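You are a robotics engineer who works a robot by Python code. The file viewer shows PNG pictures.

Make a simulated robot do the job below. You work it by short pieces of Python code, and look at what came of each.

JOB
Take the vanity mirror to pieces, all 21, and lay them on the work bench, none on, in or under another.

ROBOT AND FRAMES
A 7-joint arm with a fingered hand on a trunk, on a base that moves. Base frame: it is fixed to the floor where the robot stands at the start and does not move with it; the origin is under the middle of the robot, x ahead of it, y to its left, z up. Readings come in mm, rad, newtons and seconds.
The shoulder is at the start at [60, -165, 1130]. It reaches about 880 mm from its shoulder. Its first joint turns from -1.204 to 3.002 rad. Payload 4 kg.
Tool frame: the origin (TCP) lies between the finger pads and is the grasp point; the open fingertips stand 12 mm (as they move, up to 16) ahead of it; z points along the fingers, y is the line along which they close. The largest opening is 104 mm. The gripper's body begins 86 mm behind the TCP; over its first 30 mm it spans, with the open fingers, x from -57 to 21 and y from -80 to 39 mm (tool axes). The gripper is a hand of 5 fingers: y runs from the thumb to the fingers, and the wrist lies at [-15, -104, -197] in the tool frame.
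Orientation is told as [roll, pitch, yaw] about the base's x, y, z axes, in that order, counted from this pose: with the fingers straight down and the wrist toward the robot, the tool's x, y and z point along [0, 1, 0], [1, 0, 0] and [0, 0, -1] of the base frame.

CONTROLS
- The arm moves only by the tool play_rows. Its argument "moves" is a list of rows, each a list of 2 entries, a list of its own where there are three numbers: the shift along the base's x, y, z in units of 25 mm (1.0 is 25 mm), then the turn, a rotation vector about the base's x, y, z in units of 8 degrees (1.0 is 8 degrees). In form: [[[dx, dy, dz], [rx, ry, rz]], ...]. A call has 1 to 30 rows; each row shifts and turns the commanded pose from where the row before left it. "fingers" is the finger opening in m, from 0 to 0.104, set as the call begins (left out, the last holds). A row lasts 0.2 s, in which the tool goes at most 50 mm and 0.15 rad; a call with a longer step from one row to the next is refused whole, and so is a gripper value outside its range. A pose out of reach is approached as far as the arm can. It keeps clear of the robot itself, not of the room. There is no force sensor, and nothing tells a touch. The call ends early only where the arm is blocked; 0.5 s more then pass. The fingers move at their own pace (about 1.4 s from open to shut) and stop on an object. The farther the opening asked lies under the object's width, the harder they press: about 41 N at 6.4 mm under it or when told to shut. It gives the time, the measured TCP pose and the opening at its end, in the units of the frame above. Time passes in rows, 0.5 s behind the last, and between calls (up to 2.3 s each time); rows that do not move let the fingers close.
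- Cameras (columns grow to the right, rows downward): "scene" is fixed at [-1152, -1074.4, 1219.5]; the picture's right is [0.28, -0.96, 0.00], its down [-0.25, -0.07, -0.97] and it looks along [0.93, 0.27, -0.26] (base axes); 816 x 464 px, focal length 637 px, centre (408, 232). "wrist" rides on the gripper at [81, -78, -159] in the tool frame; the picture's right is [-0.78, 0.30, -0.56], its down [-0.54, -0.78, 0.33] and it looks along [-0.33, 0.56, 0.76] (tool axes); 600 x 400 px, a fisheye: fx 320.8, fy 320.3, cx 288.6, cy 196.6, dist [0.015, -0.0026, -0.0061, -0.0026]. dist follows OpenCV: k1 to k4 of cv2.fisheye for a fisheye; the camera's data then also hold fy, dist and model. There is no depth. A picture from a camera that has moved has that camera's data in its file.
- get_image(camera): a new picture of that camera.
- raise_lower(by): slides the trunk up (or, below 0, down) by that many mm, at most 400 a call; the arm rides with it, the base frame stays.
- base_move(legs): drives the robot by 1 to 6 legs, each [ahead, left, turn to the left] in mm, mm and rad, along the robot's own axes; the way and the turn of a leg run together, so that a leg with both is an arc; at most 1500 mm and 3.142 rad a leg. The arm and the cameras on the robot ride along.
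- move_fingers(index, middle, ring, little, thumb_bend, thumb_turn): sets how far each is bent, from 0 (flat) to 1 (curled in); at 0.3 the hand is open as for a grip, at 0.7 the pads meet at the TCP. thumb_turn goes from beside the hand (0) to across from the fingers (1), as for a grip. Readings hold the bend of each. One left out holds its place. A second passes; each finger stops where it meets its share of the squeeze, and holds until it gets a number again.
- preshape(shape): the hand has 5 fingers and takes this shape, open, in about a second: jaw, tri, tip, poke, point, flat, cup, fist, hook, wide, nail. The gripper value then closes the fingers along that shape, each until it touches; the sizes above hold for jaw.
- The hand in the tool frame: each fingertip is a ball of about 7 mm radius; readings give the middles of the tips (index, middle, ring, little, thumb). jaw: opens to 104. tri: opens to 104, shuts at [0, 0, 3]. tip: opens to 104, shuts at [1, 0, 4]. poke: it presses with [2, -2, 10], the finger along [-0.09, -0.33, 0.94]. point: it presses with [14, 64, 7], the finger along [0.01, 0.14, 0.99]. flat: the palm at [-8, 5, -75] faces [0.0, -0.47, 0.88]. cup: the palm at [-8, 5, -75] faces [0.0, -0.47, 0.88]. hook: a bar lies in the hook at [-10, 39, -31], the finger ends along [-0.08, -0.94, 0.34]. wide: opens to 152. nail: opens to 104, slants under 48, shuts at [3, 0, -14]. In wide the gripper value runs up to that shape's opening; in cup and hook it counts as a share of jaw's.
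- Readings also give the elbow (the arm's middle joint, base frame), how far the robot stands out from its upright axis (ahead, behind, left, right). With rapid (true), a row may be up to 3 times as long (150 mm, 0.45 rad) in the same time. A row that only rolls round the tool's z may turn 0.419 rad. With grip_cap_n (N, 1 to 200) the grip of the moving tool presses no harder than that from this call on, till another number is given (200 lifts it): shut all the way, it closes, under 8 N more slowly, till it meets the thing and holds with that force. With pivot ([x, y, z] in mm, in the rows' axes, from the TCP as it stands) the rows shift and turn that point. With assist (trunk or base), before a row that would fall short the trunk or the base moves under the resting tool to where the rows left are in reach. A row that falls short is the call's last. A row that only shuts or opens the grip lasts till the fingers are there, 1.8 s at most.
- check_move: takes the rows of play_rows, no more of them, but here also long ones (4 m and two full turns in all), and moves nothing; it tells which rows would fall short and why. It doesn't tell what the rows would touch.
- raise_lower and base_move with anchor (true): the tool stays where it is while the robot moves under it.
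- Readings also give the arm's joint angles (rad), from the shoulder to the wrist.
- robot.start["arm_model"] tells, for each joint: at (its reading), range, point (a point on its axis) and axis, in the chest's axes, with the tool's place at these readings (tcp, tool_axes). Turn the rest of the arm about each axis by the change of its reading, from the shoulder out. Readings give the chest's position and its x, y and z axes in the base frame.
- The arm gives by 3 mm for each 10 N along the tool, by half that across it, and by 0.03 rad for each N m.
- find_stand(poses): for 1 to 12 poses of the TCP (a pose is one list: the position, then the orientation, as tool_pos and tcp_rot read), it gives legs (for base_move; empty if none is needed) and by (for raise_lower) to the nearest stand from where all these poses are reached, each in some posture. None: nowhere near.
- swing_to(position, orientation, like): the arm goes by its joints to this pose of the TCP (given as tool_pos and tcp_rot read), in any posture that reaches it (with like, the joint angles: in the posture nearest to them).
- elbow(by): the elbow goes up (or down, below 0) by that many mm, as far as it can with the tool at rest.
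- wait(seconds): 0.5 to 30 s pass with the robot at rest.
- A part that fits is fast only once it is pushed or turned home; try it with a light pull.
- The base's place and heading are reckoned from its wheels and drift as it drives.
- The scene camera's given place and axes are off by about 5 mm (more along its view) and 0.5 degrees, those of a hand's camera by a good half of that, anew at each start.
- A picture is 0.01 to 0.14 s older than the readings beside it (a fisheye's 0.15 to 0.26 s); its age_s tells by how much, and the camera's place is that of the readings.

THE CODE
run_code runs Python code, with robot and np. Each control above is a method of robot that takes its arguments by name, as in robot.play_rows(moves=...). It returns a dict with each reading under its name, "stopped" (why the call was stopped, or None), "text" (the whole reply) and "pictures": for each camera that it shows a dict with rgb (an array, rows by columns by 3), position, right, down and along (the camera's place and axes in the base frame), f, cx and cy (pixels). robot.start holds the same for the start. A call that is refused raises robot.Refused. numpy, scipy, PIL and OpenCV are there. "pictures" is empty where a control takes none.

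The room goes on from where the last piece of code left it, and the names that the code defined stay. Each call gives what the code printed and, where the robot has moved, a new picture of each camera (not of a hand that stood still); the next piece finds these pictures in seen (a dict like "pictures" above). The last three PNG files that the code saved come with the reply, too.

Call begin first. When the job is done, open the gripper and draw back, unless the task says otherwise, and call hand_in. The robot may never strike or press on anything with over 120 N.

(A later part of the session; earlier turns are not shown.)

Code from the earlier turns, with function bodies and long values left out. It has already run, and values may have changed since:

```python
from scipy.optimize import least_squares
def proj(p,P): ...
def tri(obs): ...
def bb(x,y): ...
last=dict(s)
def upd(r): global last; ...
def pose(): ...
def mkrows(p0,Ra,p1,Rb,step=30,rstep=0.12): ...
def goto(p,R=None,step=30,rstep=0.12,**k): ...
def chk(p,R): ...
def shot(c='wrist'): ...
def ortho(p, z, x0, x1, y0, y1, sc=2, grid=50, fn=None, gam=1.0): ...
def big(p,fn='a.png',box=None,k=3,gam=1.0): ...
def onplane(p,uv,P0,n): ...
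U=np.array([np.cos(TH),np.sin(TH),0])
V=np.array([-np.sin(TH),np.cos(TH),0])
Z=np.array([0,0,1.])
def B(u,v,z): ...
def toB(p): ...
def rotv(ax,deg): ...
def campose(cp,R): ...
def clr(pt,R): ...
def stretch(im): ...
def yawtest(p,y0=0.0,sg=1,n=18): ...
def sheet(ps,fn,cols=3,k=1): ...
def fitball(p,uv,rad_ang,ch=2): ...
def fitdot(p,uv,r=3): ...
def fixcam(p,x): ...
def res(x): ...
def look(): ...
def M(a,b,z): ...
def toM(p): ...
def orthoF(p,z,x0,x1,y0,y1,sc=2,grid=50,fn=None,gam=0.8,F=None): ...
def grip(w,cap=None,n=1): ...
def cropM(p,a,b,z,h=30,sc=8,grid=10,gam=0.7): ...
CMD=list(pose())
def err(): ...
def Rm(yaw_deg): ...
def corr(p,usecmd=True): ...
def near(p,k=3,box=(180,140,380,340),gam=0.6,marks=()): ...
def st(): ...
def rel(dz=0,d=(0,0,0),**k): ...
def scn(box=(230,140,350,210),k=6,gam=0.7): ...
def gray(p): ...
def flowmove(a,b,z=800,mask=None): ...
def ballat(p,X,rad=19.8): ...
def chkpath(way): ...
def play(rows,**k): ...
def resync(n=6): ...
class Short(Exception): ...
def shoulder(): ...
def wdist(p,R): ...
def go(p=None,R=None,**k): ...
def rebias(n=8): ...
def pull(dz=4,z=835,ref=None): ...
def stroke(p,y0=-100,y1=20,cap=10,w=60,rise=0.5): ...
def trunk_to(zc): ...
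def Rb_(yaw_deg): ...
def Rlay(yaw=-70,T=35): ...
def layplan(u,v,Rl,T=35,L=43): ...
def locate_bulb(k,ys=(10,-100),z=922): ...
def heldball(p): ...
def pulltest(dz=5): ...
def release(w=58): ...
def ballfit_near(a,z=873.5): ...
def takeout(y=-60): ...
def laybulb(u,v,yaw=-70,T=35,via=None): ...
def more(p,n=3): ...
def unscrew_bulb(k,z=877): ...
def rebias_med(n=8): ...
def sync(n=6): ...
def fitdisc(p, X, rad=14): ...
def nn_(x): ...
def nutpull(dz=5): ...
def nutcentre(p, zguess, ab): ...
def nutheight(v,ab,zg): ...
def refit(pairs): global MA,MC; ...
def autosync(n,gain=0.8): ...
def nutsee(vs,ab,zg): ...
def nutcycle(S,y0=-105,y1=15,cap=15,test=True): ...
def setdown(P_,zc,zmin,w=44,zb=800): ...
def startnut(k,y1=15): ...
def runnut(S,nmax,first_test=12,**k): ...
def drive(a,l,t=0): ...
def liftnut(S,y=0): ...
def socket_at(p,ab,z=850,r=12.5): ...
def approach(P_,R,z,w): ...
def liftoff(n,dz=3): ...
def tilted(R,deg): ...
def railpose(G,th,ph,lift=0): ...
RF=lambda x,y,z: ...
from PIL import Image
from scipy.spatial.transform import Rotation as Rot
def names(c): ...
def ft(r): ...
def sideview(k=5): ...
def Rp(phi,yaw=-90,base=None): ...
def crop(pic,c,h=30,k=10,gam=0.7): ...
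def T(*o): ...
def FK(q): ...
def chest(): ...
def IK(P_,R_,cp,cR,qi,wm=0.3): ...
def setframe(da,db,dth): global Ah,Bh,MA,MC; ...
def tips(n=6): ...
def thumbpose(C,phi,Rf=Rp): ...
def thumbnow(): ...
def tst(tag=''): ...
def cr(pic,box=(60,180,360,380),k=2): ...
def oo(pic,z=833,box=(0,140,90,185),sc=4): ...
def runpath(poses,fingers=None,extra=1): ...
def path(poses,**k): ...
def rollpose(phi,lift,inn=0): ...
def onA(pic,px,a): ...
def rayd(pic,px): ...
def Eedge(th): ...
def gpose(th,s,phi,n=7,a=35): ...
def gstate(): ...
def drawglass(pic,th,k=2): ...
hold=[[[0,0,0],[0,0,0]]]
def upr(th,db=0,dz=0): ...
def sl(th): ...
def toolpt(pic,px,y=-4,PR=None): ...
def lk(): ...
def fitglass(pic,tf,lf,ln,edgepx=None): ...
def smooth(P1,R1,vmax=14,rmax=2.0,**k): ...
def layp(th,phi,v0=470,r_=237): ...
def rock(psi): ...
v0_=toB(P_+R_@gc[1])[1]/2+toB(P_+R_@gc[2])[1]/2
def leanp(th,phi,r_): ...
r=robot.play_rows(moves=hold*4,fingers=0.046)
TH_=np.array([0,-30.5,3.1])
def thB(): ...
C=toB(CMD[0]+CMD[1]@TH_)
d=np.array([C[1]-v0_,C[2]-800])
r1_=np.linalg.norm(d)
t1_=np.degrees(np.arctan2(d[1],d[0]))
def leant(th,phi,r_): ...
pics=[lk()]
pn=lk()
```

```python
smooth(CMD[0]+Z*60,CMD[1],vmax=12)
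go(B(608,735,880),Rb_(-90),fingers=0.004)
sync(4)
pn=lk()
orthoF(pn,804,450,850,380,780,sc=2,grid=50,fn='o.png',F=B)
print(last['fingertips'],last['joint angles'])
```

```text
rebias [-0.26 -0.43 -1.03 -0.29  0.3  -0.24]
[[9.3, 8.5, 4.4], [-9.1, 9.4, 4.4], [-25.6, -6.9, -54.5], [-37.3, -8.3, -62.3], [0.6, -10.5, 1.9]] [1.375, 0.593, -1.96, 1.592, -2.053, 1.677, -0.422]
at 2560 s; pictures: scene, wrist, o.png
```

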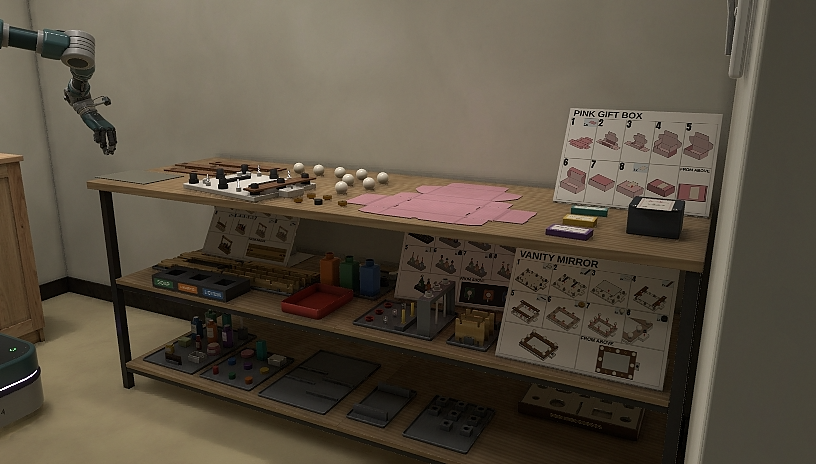

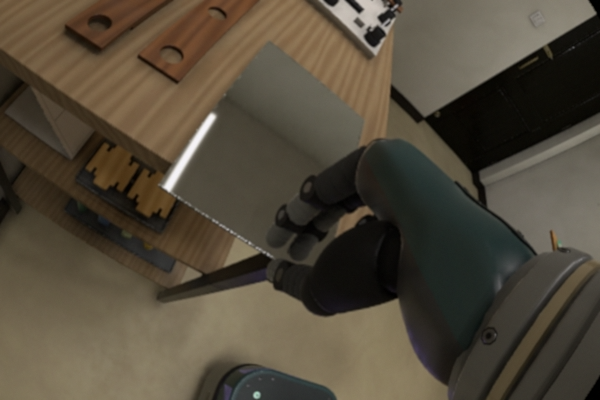

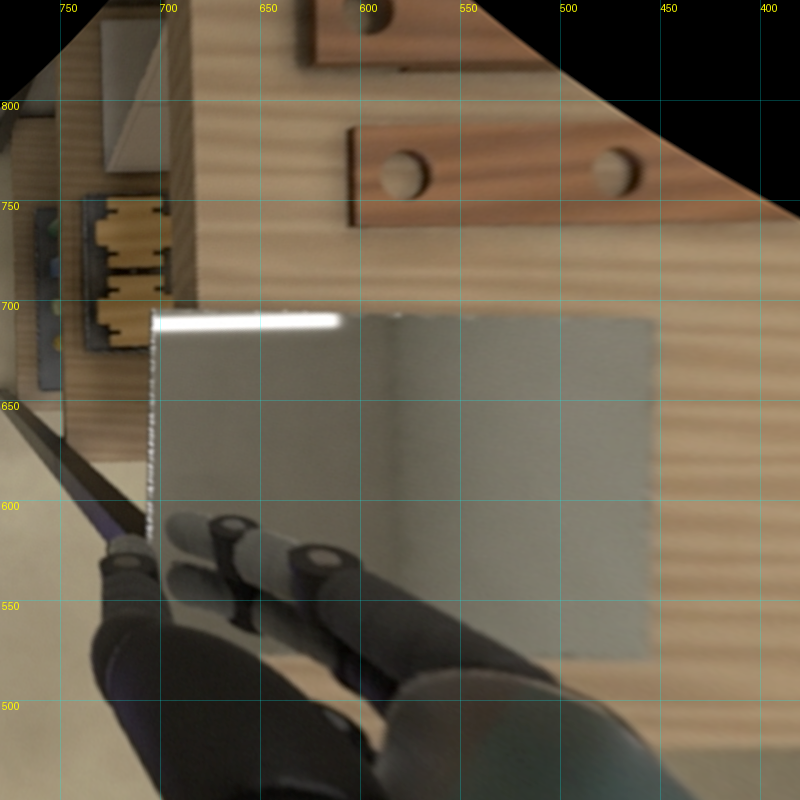

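```python
go(B(607,732,830),Rb_(-90),step=12)
go(B(607,732,813.3),Rb_(-90),step=4); print(err()[0])
go(B(607,712,813.3),Rb_(-90),step=3,tol=6); print(err()[0])
go(B(607,690,813.3),Rb_(-90),step=3,tol=6); print(err()[0])
go(B(607,670,813.3),Rb_(-90),step=3,tol=6); print(err()[0])
go(B(607,678,818),Rb_(-90),step=3,tol=6)
go(B(607,690,930),Rb_(-90),step=20)
pn=lk()
orthoF(pn,804,450,850,330,730,sc=2,grid=50,fn='o.png',F=B)
```

```text
[ 0.14 -0.1   0.9 ]
[-0.47  0.48  1.2 ]
[-0.87  0.21  2.  ]
[-1.38  0.89 -0.2 ]
at 2573 s; pictures: scene, wrist, o.png
```

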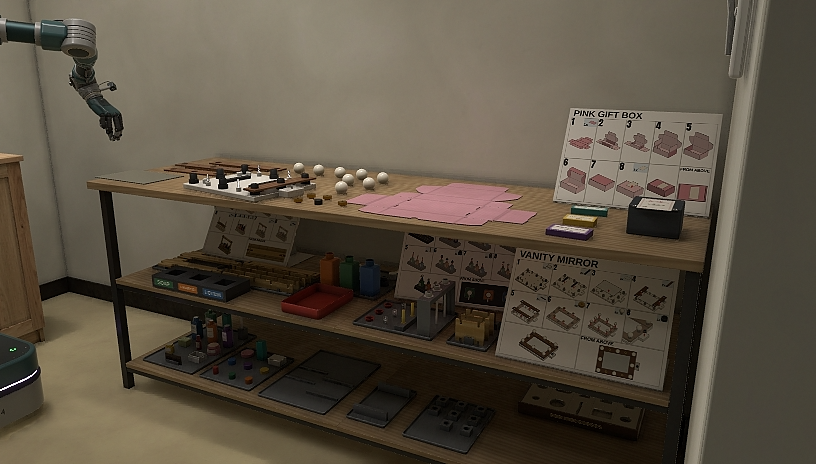

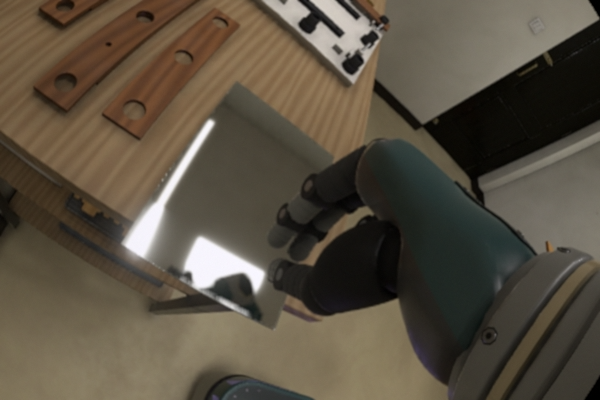

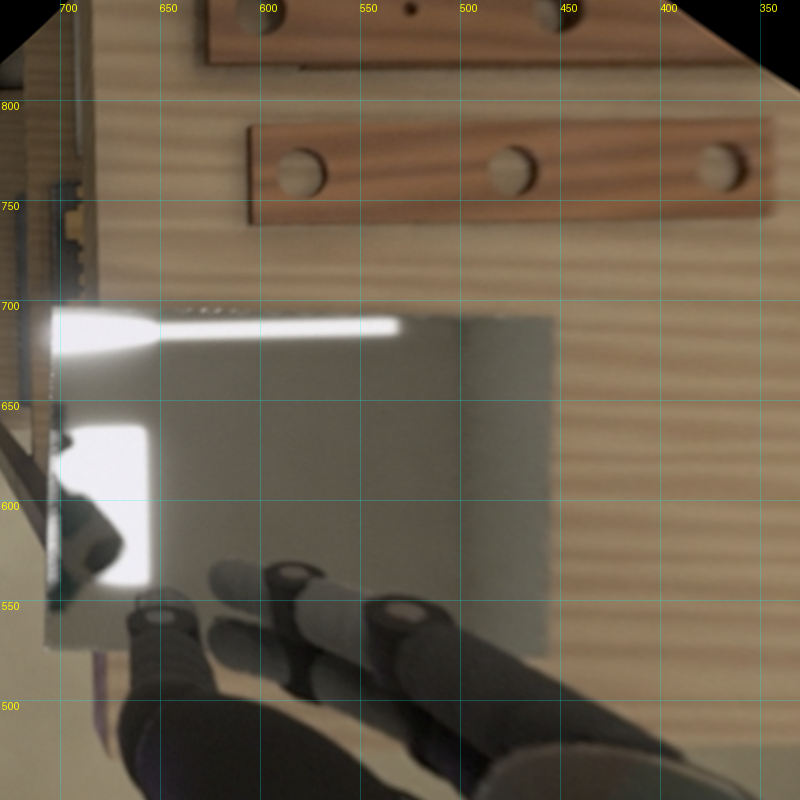

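```python
go(B(608,734,850),Rb_(-90),step=20)
go(B(608,734,806),Rb_(-90),step=6); print(err()[0])
go(B(608,704,806),Rb_(-90),step=3,tol=6); print(err()[0])
p1=lk()
go(B(608,705,810),Rb_(-90),step=2,tol=6); print(err()[0])
go(B(608,690,810),Rb_(-90),step=2.5,tol=6); print(err()[0])
p2=lk()
def ob(pic,z,box,sc=2):
    orthoF(pic,z,*box,sc=sc,grid=50,fn='tmp.png',F=B); return np.array(Image.open('tmp.png').convert('RGB'))
Image.fromarray(np.hstack([ob(p_,803,(500,800,400,750)) for p_ in (p1,p2)])).save('o.png')
```

```text
[-1.35  0.44  0.9 ]
off by [-0.22  3.71  2.3 ] [-0.16 -0.2   0.16]
[-0.22  3.71  2.3 ]
[-1.52  1.13  2.  ]
off by [0.15 3.92 1.2 ] [-0.05 -0.22  0.16]
[0.15 3.92 1.2 ]
at 2582 s; pictures: scene, wrist, tmp.png, o.png
```

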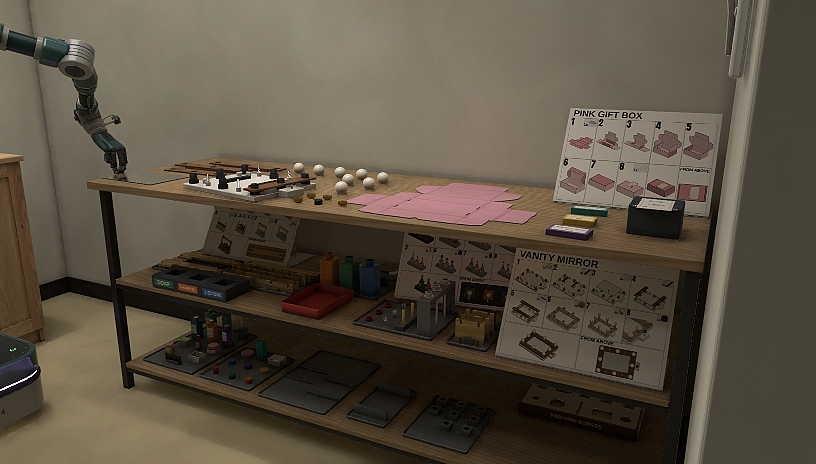

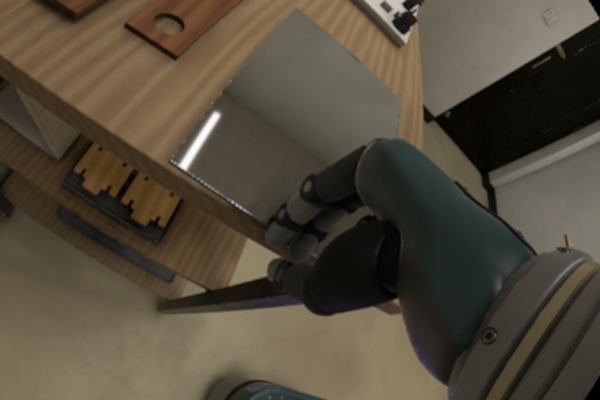

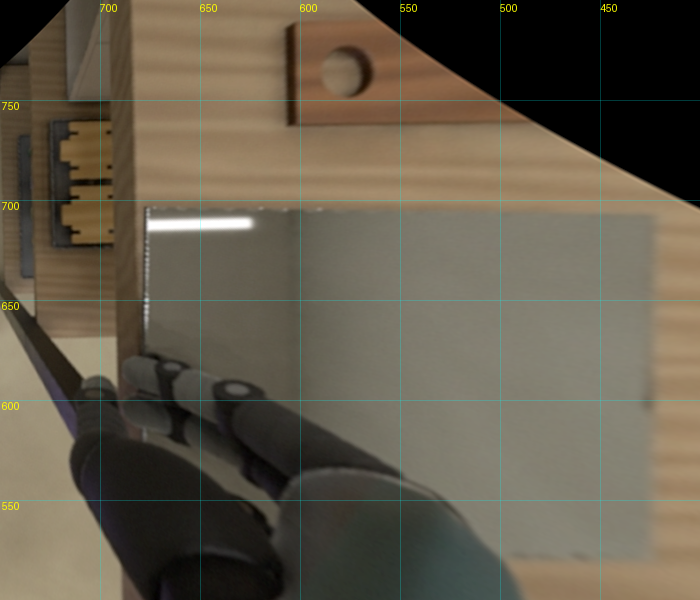

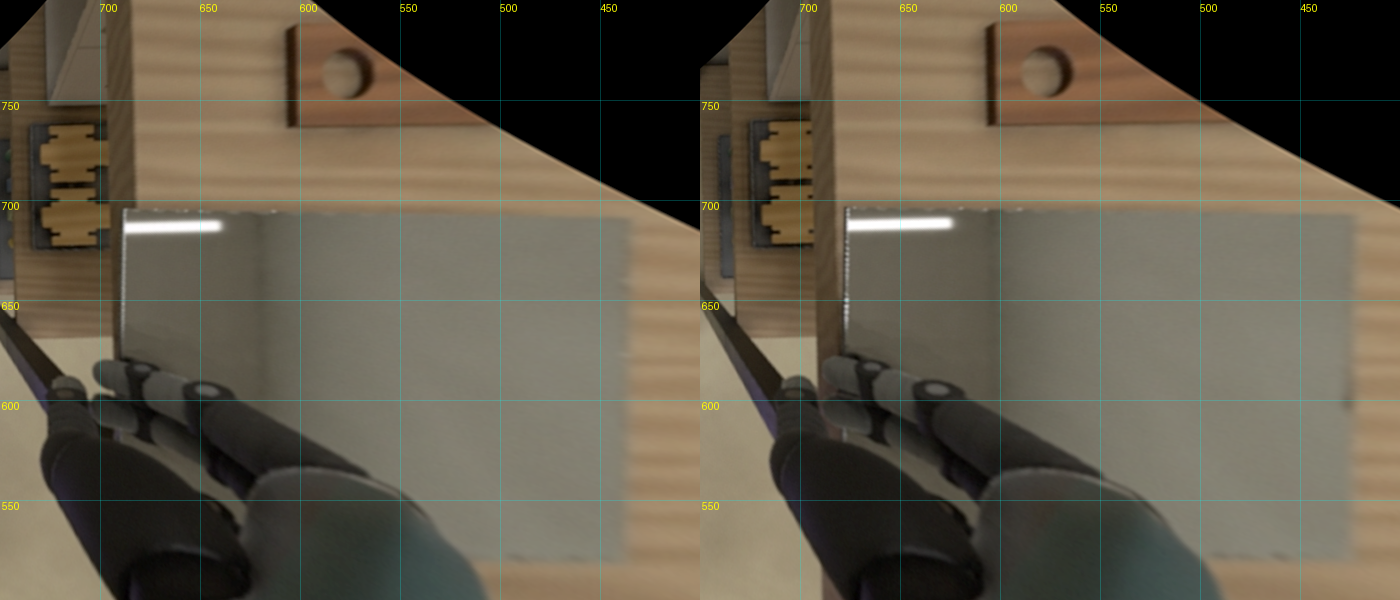

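```python
go(B(608,680,810.3),Rb_(-90),step=2.5,tol=7,quiet=True); print(err()[0])
go(B(608,668,810.3),Rb_(-90),step=2.5,tol=7,quiet=True); print(err()[0])
go(B(608,677,815),Rb_(-90),step=3,tol=7,quiet=True)
go(B(608,690,930),Rb_(-90),step=20)
pn=lk()
orthoF(pn,803,450,850,330,730,sc=2,grid=50,fn='o.png',F=B)
```

```text
[0.09 1.   2.4 ]
[1.25 3.05 2.5 ]
at 2588 s; pictures: scene, wrist, o.png
```

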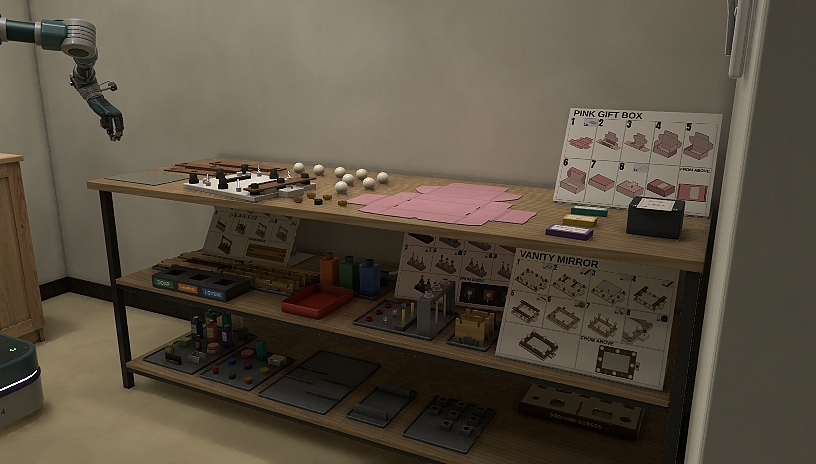

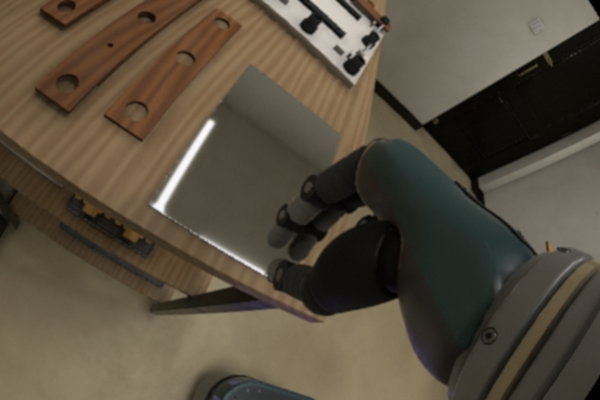

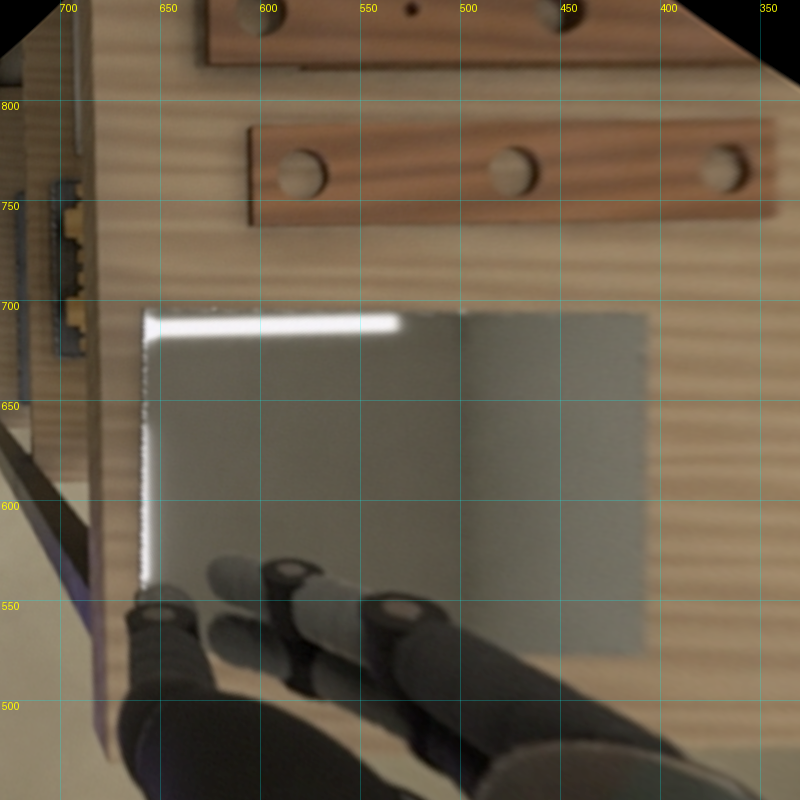

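```python
go(B(560,700,1060),Rb_(-70))
r=robot.play_rows(moves=hold*3,fingers=0.064); upd(r)
drive(30,-600,0)
trunk_to(1230)
print(toB(np.r_[last['robot x, y, heading'][:2],0]),last['robot x, y, heading'],toB(CMD[0]))
go(M(-60,-40,950),Rm(-60))
sync(4)
v0=lk()
orthoF(v0,819,-180,180,-260,230,sc=2.5,grid=50,fn='o.png',F=M)
```

```text
off by [-1.01  4.11  1.6 ] [ 0.2  -0.61 -0.02]
base [125.03 358.03] 0.6846187744620298
rebias [ 1.17 -0.    0.73 -0.08 -0.    0.01]
[130.55 358.47   0.  ] [201.1, 324.2, -0.192] [590.96 121.72 994.83]
rebias [-0.01 -0.42 -0.82  0.24 -0.02  0.13]
at 2605 s; pictures: scene, wrist, o.png
```

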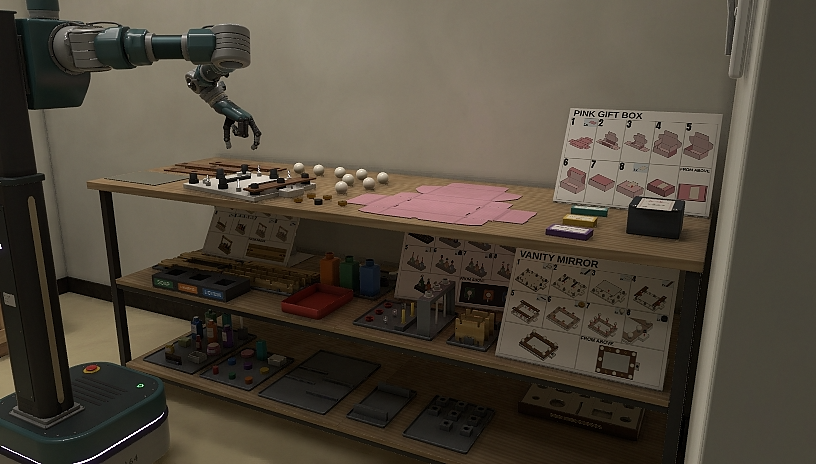

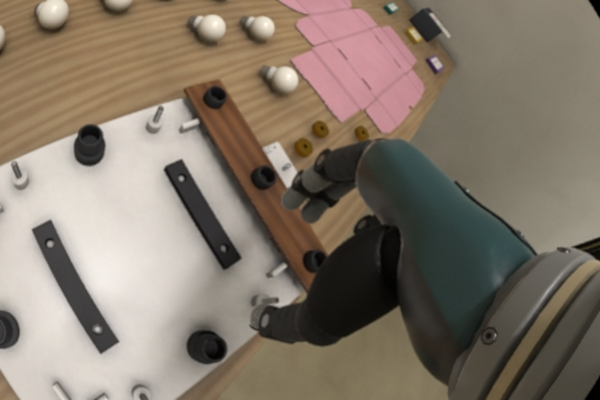

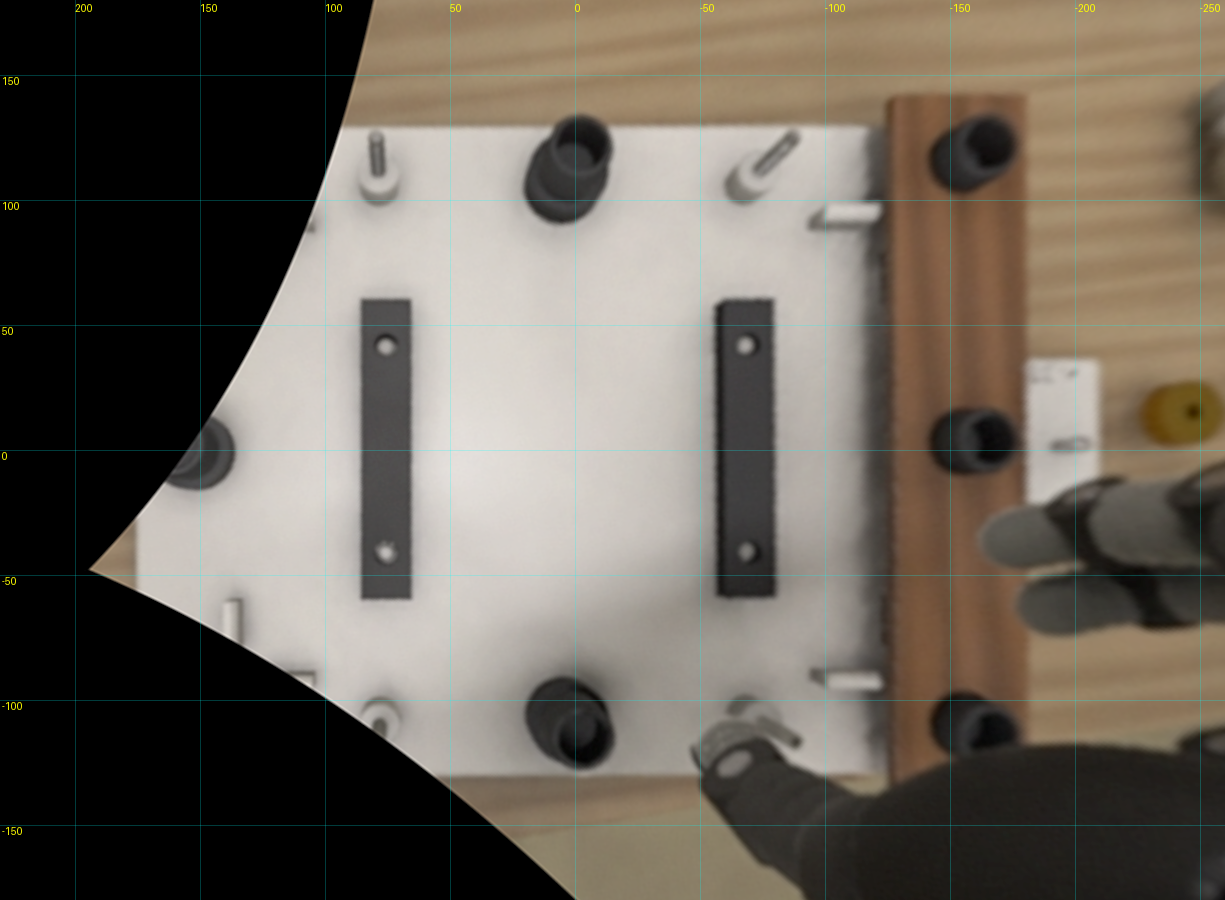

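```python
setframe(-0.2,5.0,0)
orthoF(v0,840,-140,140,-230,-60,sc=3.5,grid=25,fn='o.png',F=M)
orthoF(v0,830,-80,80,-110,110,sc=4,grid=25,fn='o2.png',F=M)
cp,cR=chest(); qi=np.array(last['joint angles']); print(qi)
for nm,P_,R_ in [('pick',M(0,-147,842),Rm(-90)),('up',M(0,-147,900),Rm(-90)),('mid',B(730,0,900),Rb_(-45)),('lay',B(850,50,900),Rb_(0)),('lay',B(850,50,812),Rb_(0))]:
    q,e,m,el=IK(P_,R_,cp,cR,qi); qi=q
    print('  ',nm,q.round(2),round(e,1),round(m,2),el.round(),round(wdist(P_,R_)))
```

```text
[ 1.67  1.1  -1.97  2.19 -2.19  1.74 -0.82]
   pick [ 1.51  1.   -2.07  1.63 -2.08  1.53 -0.63] 0.0 0.48 [ 389.  -83. 1206.] 483
   up [ 1.67  1.05 -2.11  1.71 -2.02  1.62 -0.68] 0.0 0.39 [ 377.  -93. 1236.] 464
   mid [ 1.64  0.99 -2.07  1.59 -2.26  1.11 -1.44] 0.0 0.5 [ 393.  -81. 1233.] 493
   lay [ 1.54  0.75 -1.98  1.04 -1.66  0.58 -2.68] 0.0 0.32 [ 452.  -24. 1212.] 594
   lay [ 1.37  0.65 -2.    0.85 -1.58  0.43 -2.76] 0.0 0.24 [ 466.    4. 1163.] 619
at 2605 s; pictures: o.png, o2.png
```

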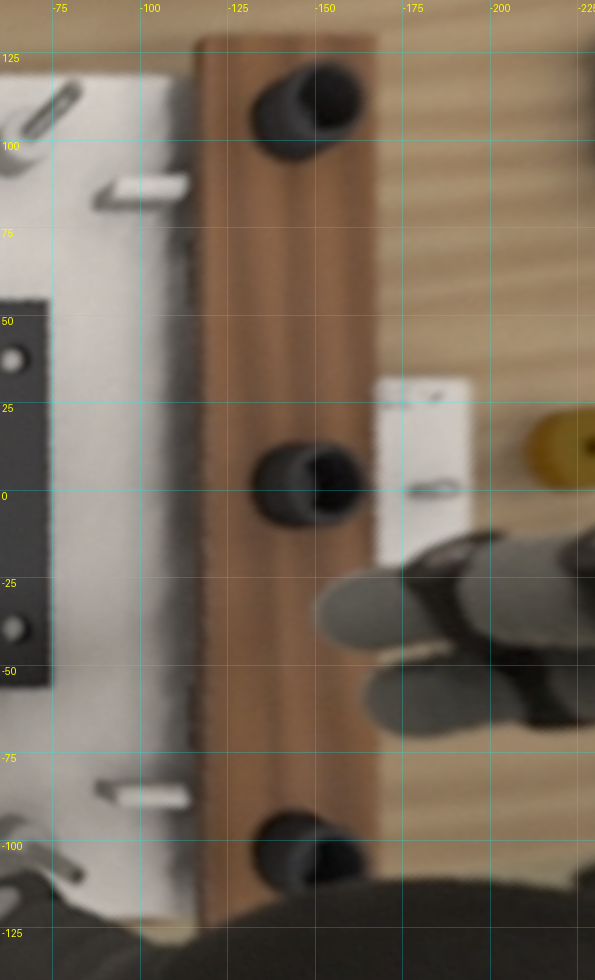

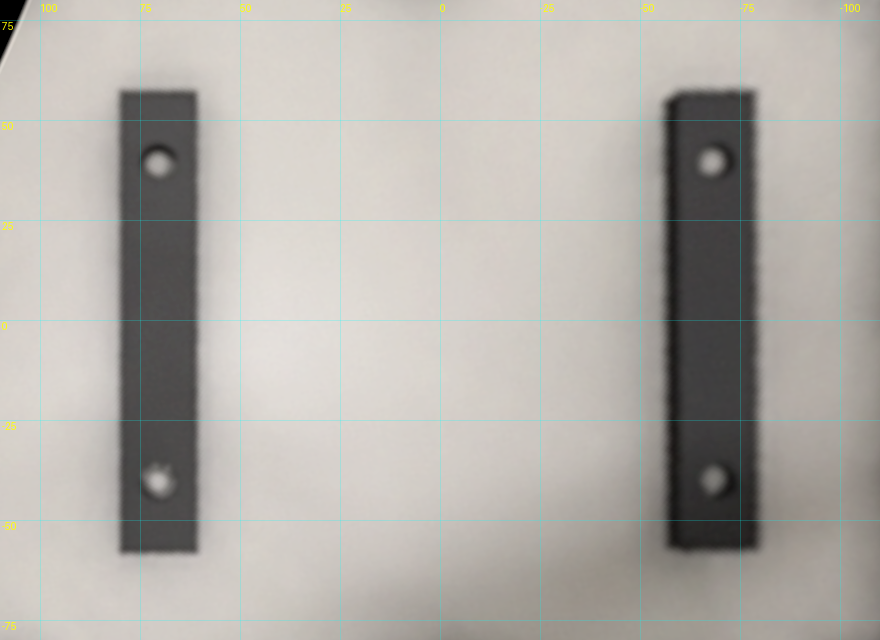

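```python
r=robot.play_rows(moves=hold*3,fingers=0.059); upd(r)
go(M(0,-144.5,900),Rm(-90))
go(M(0,-144.5,868),Rm(-90),step=10)
sync(4)
pn=lk()
orthoF(pn,840,-60,140,-230,-60,sc=4,grid=25,fn='o.png',F=M)
print(last['fingertips'],last['opening'])
print('far socket rim', T((v0,(216,97)),(pn,(216,97))) if False else '')
```

```text
rebias [ 1.   -0.63  1.37  0.02  0.24 -0.09]
[[8.3, 37.1, 3.1], [-7.9, 36.4, 4.3], [-25.0, -6.9, -55.0], [-35.6, -8.1, -62.1], [-0.6, -37.1, 3.1]] 59.4
far socket rim
at 2611 s; pictures: scene, wrist, o.png
```

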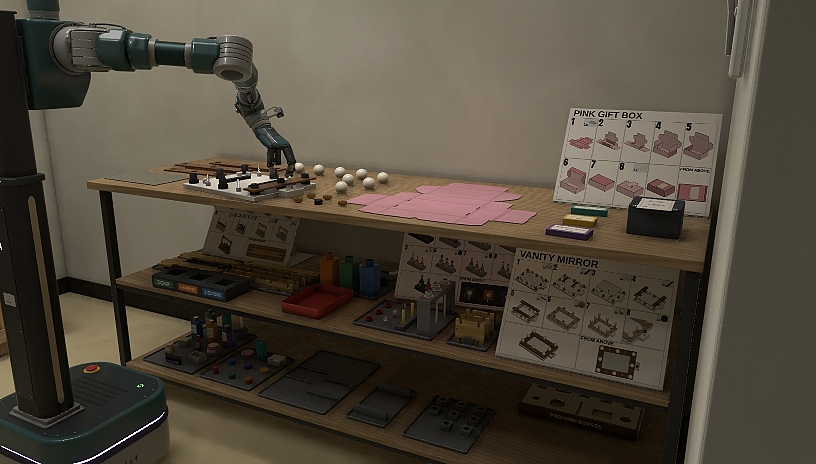

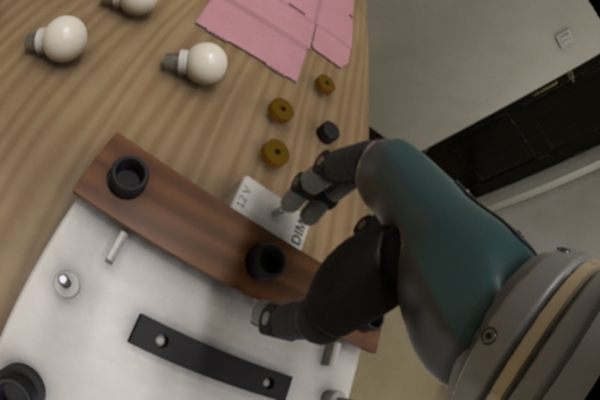

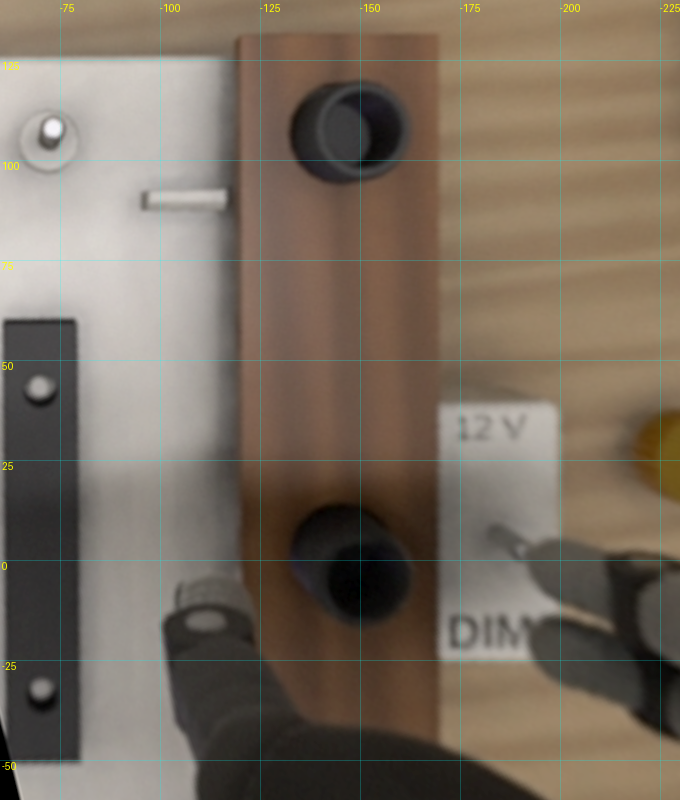

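```python
go(M(1.2,-144.6,848),Rm(-90),step=5); print(err()[0])
go(M(1.2,-144.6,840),Rm(-90),step=3); print(err()[0],last['fingertips'])
r=robot.play_rows(moves=hold*4,fingers=0.03,grip_cap_n=15); upd(r); st()
pics=[lk()]
rel(dz=6,step=1.5); st(); pics.append(lk())
rel(dz=6,step=1.5); st(); pics.append(lk())
Image.fromarray(np.hstack([cr(p_,box=(50,100,430,380),k=2) for p_ in pics[::2]])).save('w2.png')
```

```text
[-1.65  1.42  1.  ]
[-0.95  0.92 -1.1 ] [[8.3, 37.1, 3.1], [-7.9, 36.4, 4.3], [-25.0, -6.9, -55.0], [-35.6, -8.1, -62.1], [-0.6, -37.1, 3.1]]
tcp [  -0.71 -145.05  839.6 ] err [-1.95  0.22 -0.4 ] open 43.7 tips [7.9, 30.1, 3.6] [-9.2, 29.5, 4.1] [-0.1, -30.3, 3.1]
tcp [  -0.79 -145.72  844.5 ] err [-2.25 -0.38 -1.5 ] open 43.3 tips [8.1, 29.1, 4.0] [-9.2, 28.9, 4.6] [-0.1, -30.3, 3.1]
tcp [  -0.83 -146.48  850.  ] err [-2.55 -1.08 -2.  ] open 43.1 tips [8.1, 29.1, 4.0] [-9.4, 30.1, 4.7] [-0.1, -30.3, 3.1]
at 2619 s; pictures: scene, wrist, w2.png
```

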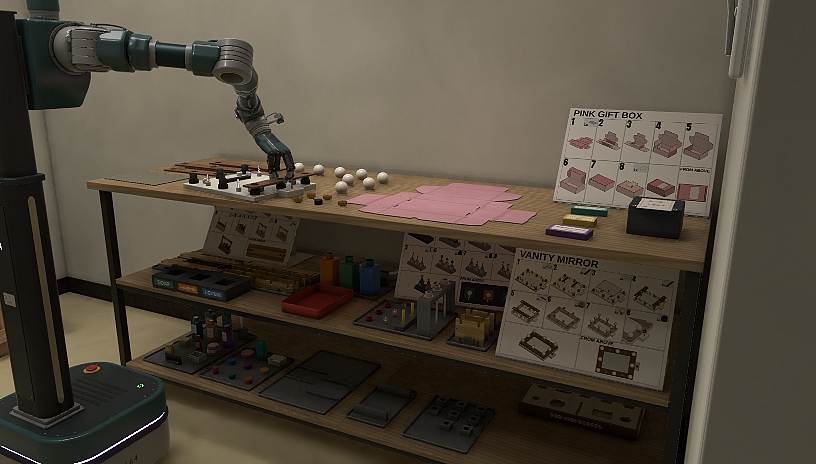

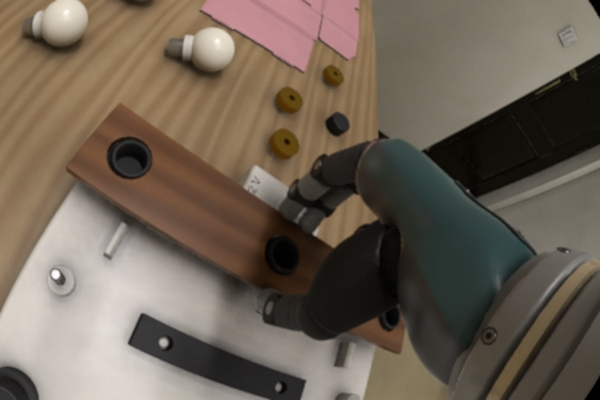

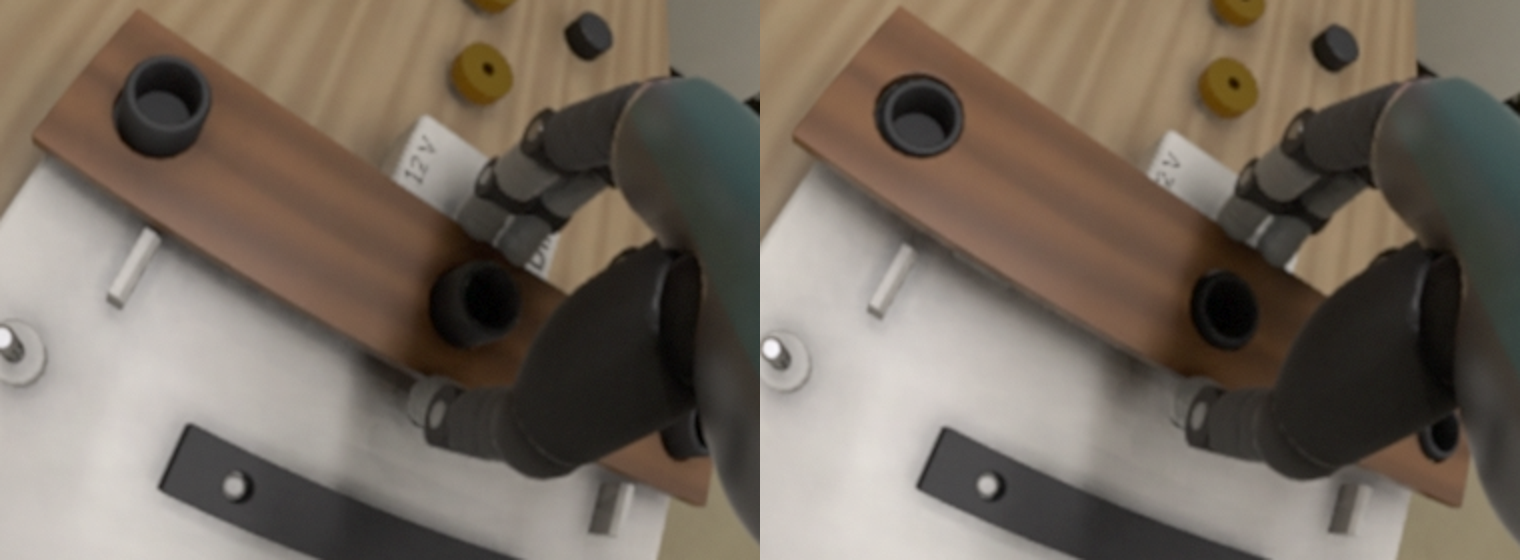

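```python
rel(dz=9,step=1.5); st(); pics=[lk()]
rel(dz=10,step=2.5); st()
rel(dz=25,step=6); st(); pics.append(lk())
Image.fromarray(np.hstack([cr(p_,box=(50,80,430,380),k=2) for p_ in pics])).save('w2.png')
```

```text
tcp [  -0.31 -144.7   859.7 ] err [-1.45  0.42 -1.3 ] open 43.1 tips [8.1, 29.1, 4.0] [-9.4, 30.1, 4.7] [-1.8, -29.7, 3.5]
tcp [  -0.74 -144.96  870.2 ] err [-1.95  0.32 -0.8 ] open 43.0 tips [8.1, 29.1, 4.0] [-9.2, 29.1, 4.0] [-1.8, -29.7, 3.5]
tcp [   1.22 -143.61  895.5 ] err [ 0.35  0.92 -0.5 ] open 43.0 tips [8.1, 29.1, 4.0] [-9.2, 29.1, 4.0] [0.5, -30.8, 3.2]
at 2624 s; pictures: scene, wrist, w2.png
```

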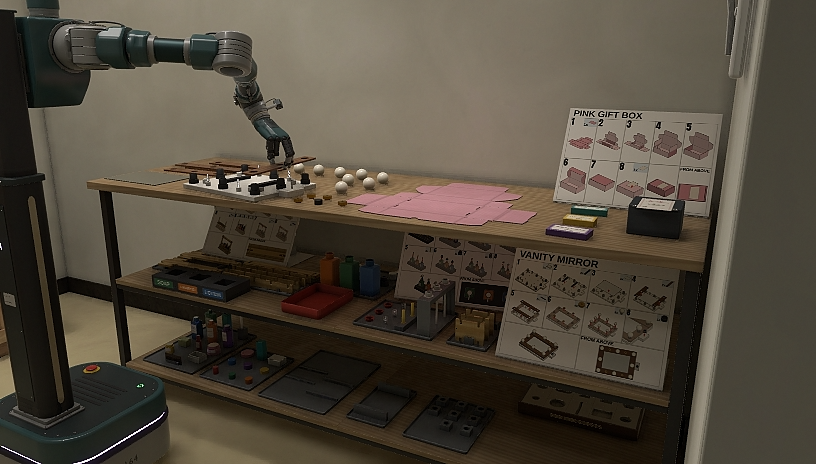

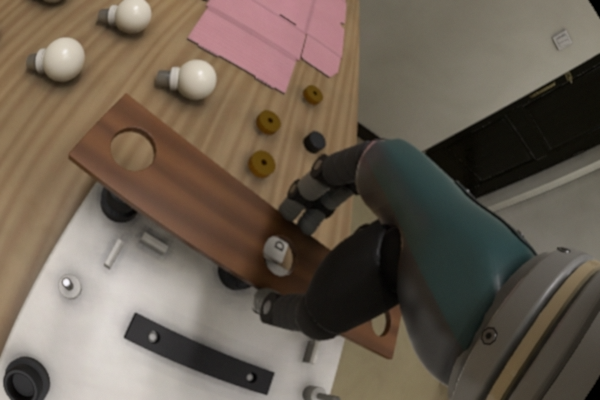

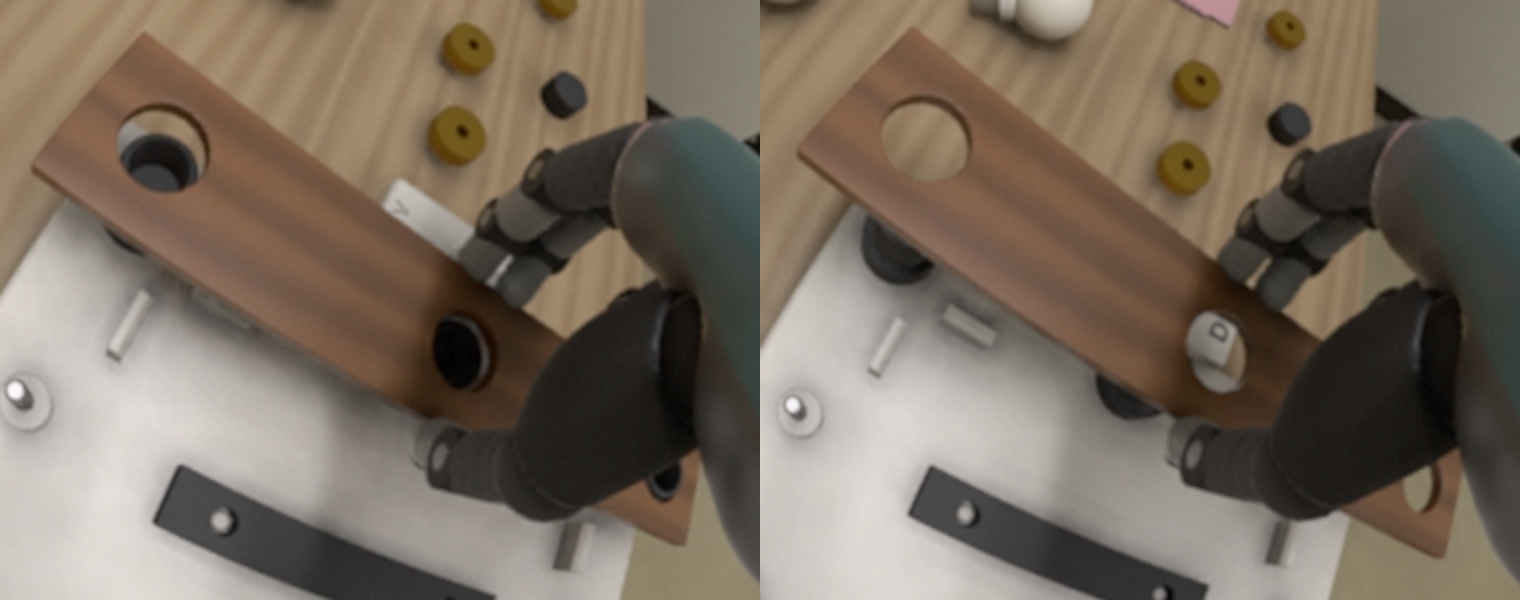

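```python
smooth(B(730,20,905),Rb_(-48),vmax=14,rmax=3.5); st()
smooth(B(845,70,900),Rb_(0),vmax=14,rmax=3.5); st()
smooth(B(845,70,862),Rb_(0),vmax=8); st()
pn=lk(); print(last['joint angles'])
orthoF(pn,800,700,1020,-200,330,sc=2,grid=50,fn='o.png',F=B)
def railfit(pic,px1,px2):
    P_,R_=pic['PR']
    def fn(x_):
        Q=Rot.from_rotvec(x_[:3]).as_matrix(); c_=np.array([x_[3],0,1.0])
        return np.r_[np.array(proj(pic,P_+R_@(c_+Q@np.array([130,25,0])))).ravel()[:2]-px1,np.array(proj(pic,P_+R_@(c_+Q@np.array([130,-25,0])))).ravel()[:2]-px2,x_[3]*0.3]
    o=least_squares(fn,[0,0,0,0]); print(np.degrees(o.x[:3]).round(1),o.x[3].round(1),o.fun.round(1))
Image.fromarray(cr(pn,box=(40,60,200,220),k=5)).save('w2.png')
```

```text
tcp [104.55 -74.67 905.8 ] err [0.14 0.9  0.8 ] open 42.6 tips [8.8, 28.7, 4.1] [-9.2, 29.1, 4.0] [0.0, -29.8, 3.2]
tcp [209.83  -9.91 900.  ] err [-1.66  0.68  0.  ] open 42.6 tips [8.8, 28.7, 4.1] [-8.3, 29.4, 3.8] [0.0, -29.8, 3.2]
tcp [210.67  -9.6  862.2 ] err [-0.76  0.68  0.2 ] open 42.8 tips [6.8, 30.0, 3.9] [-8.3, 29.4, 3.8] [1.0, -30.3, 2.6]
[1.417, 0.728, -1.906, 1.044, -1.822, 0.539, -2.555]
at 2637 s; pictures: scene, wrist, o.png, w2.png
```

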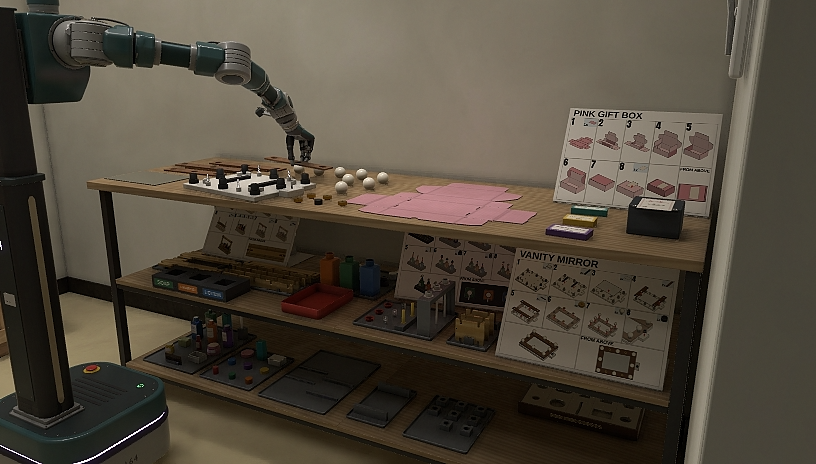

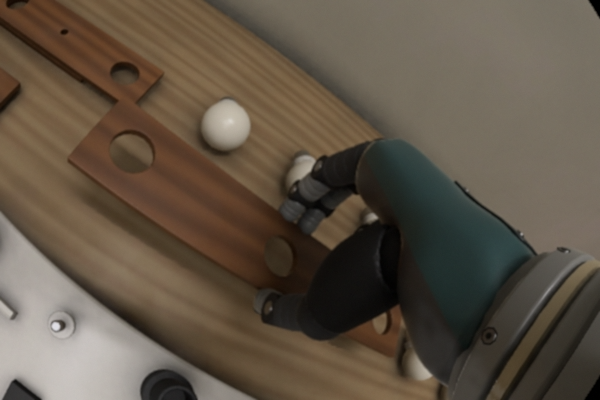

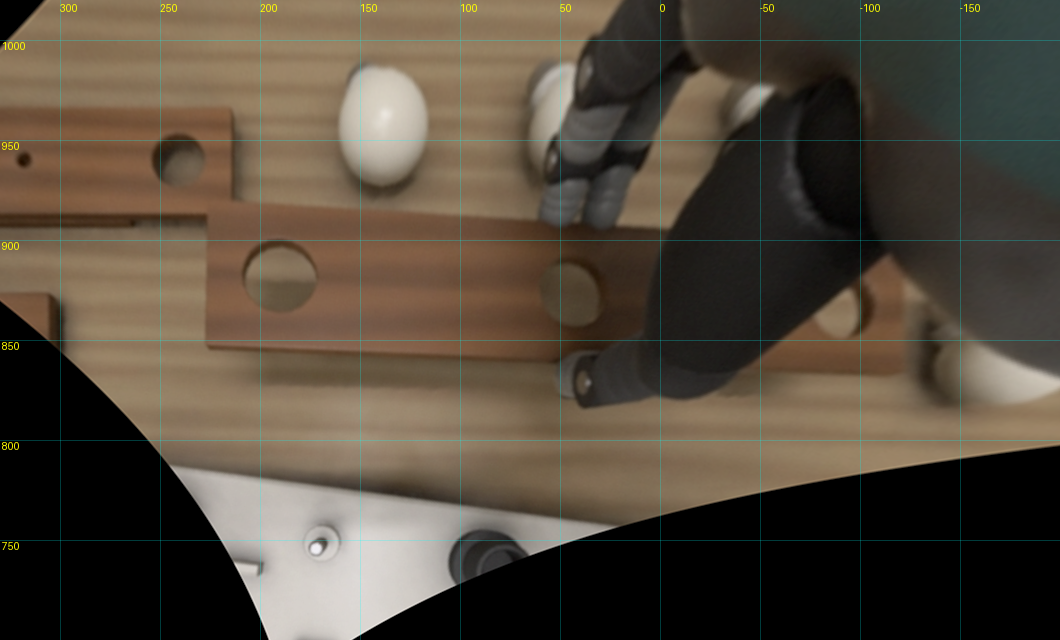

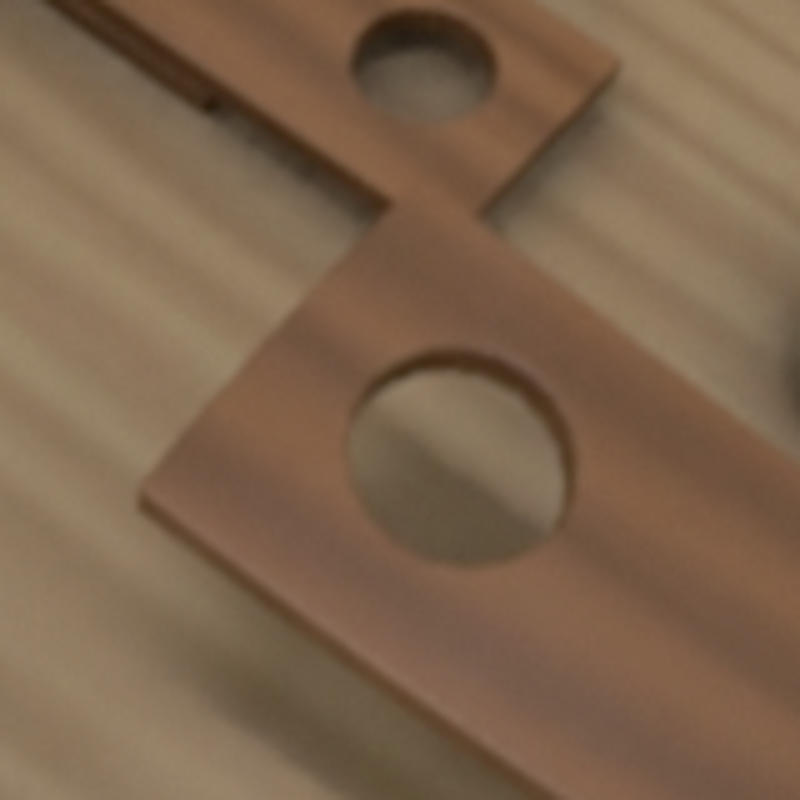

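```python
Rl_=rotv(U,-3.5)@Rb_(0)
go(B(845,75,835),Rl_,step=7,rstep=0.03); st()
for z_ in (822,817,814,812):
    go(B(845,75,z_),Rl_,step=3,tol=6,quiet=True); st()
pn=lk()
release(55); st()
rel(dz=20,step=5)
rel(dz=90,step=20)
pn2=lk()
orthoF(pn2,806,700,1020,-200,330,sc=2,grid=50,fn='o.png',F=B)
```

```text
tcp [210.43  -4.8  834.4 ] err [-0.38  0.38 -0.6 ] open 42.6 tips [9.1, 29.3, 4.3] [-8.3, 29.4, 3.8] [-0.1, -29.6, 2.7]
tcp [211.52  -3.98 821.8 ] err [ 0.92  0.78 -0.2 ] open 42.6 tips [9.1, 29.3, 4.3] [-8.3, 29.4, 3.8] [-0.1, -29.6, 2.7]
tcp [211.56  -5.56 815.5 ] err [ 0.42 -0.72 -1.5 ] open 42.6 tips [9.1, 29.3, 4.3] [-8.3, 29.4, 3.8] [-0.1, -29.6, 2.7]
tcp [210.69  -3.75 814.4 ] err [0.22 1.28 0.4 ] open 42.6 tips [9.1, 29.3, 4.3] [-8.3, 29.4, 3.8] [-0.1, -29.6, 2.7]
tcp [210.85  -3.9  814.6 ] err [0.32 1.08 2.6 ] open 42.6 tips [9.1, 29.3, 4.3] [-8.3, 29.4, 3.8] [-0.1, -29.6, 2.7]
tcp [210.66  -3.66 814.4 ] err [0.22 1.38 2.4 ] open 54.6 tips [8.7, 34.7, 3.9] [-8.5, 35.3, 3.4] [0.2, -35.0, 3.0]
at 2646 s; pictures: scene, wrist, o.png
```

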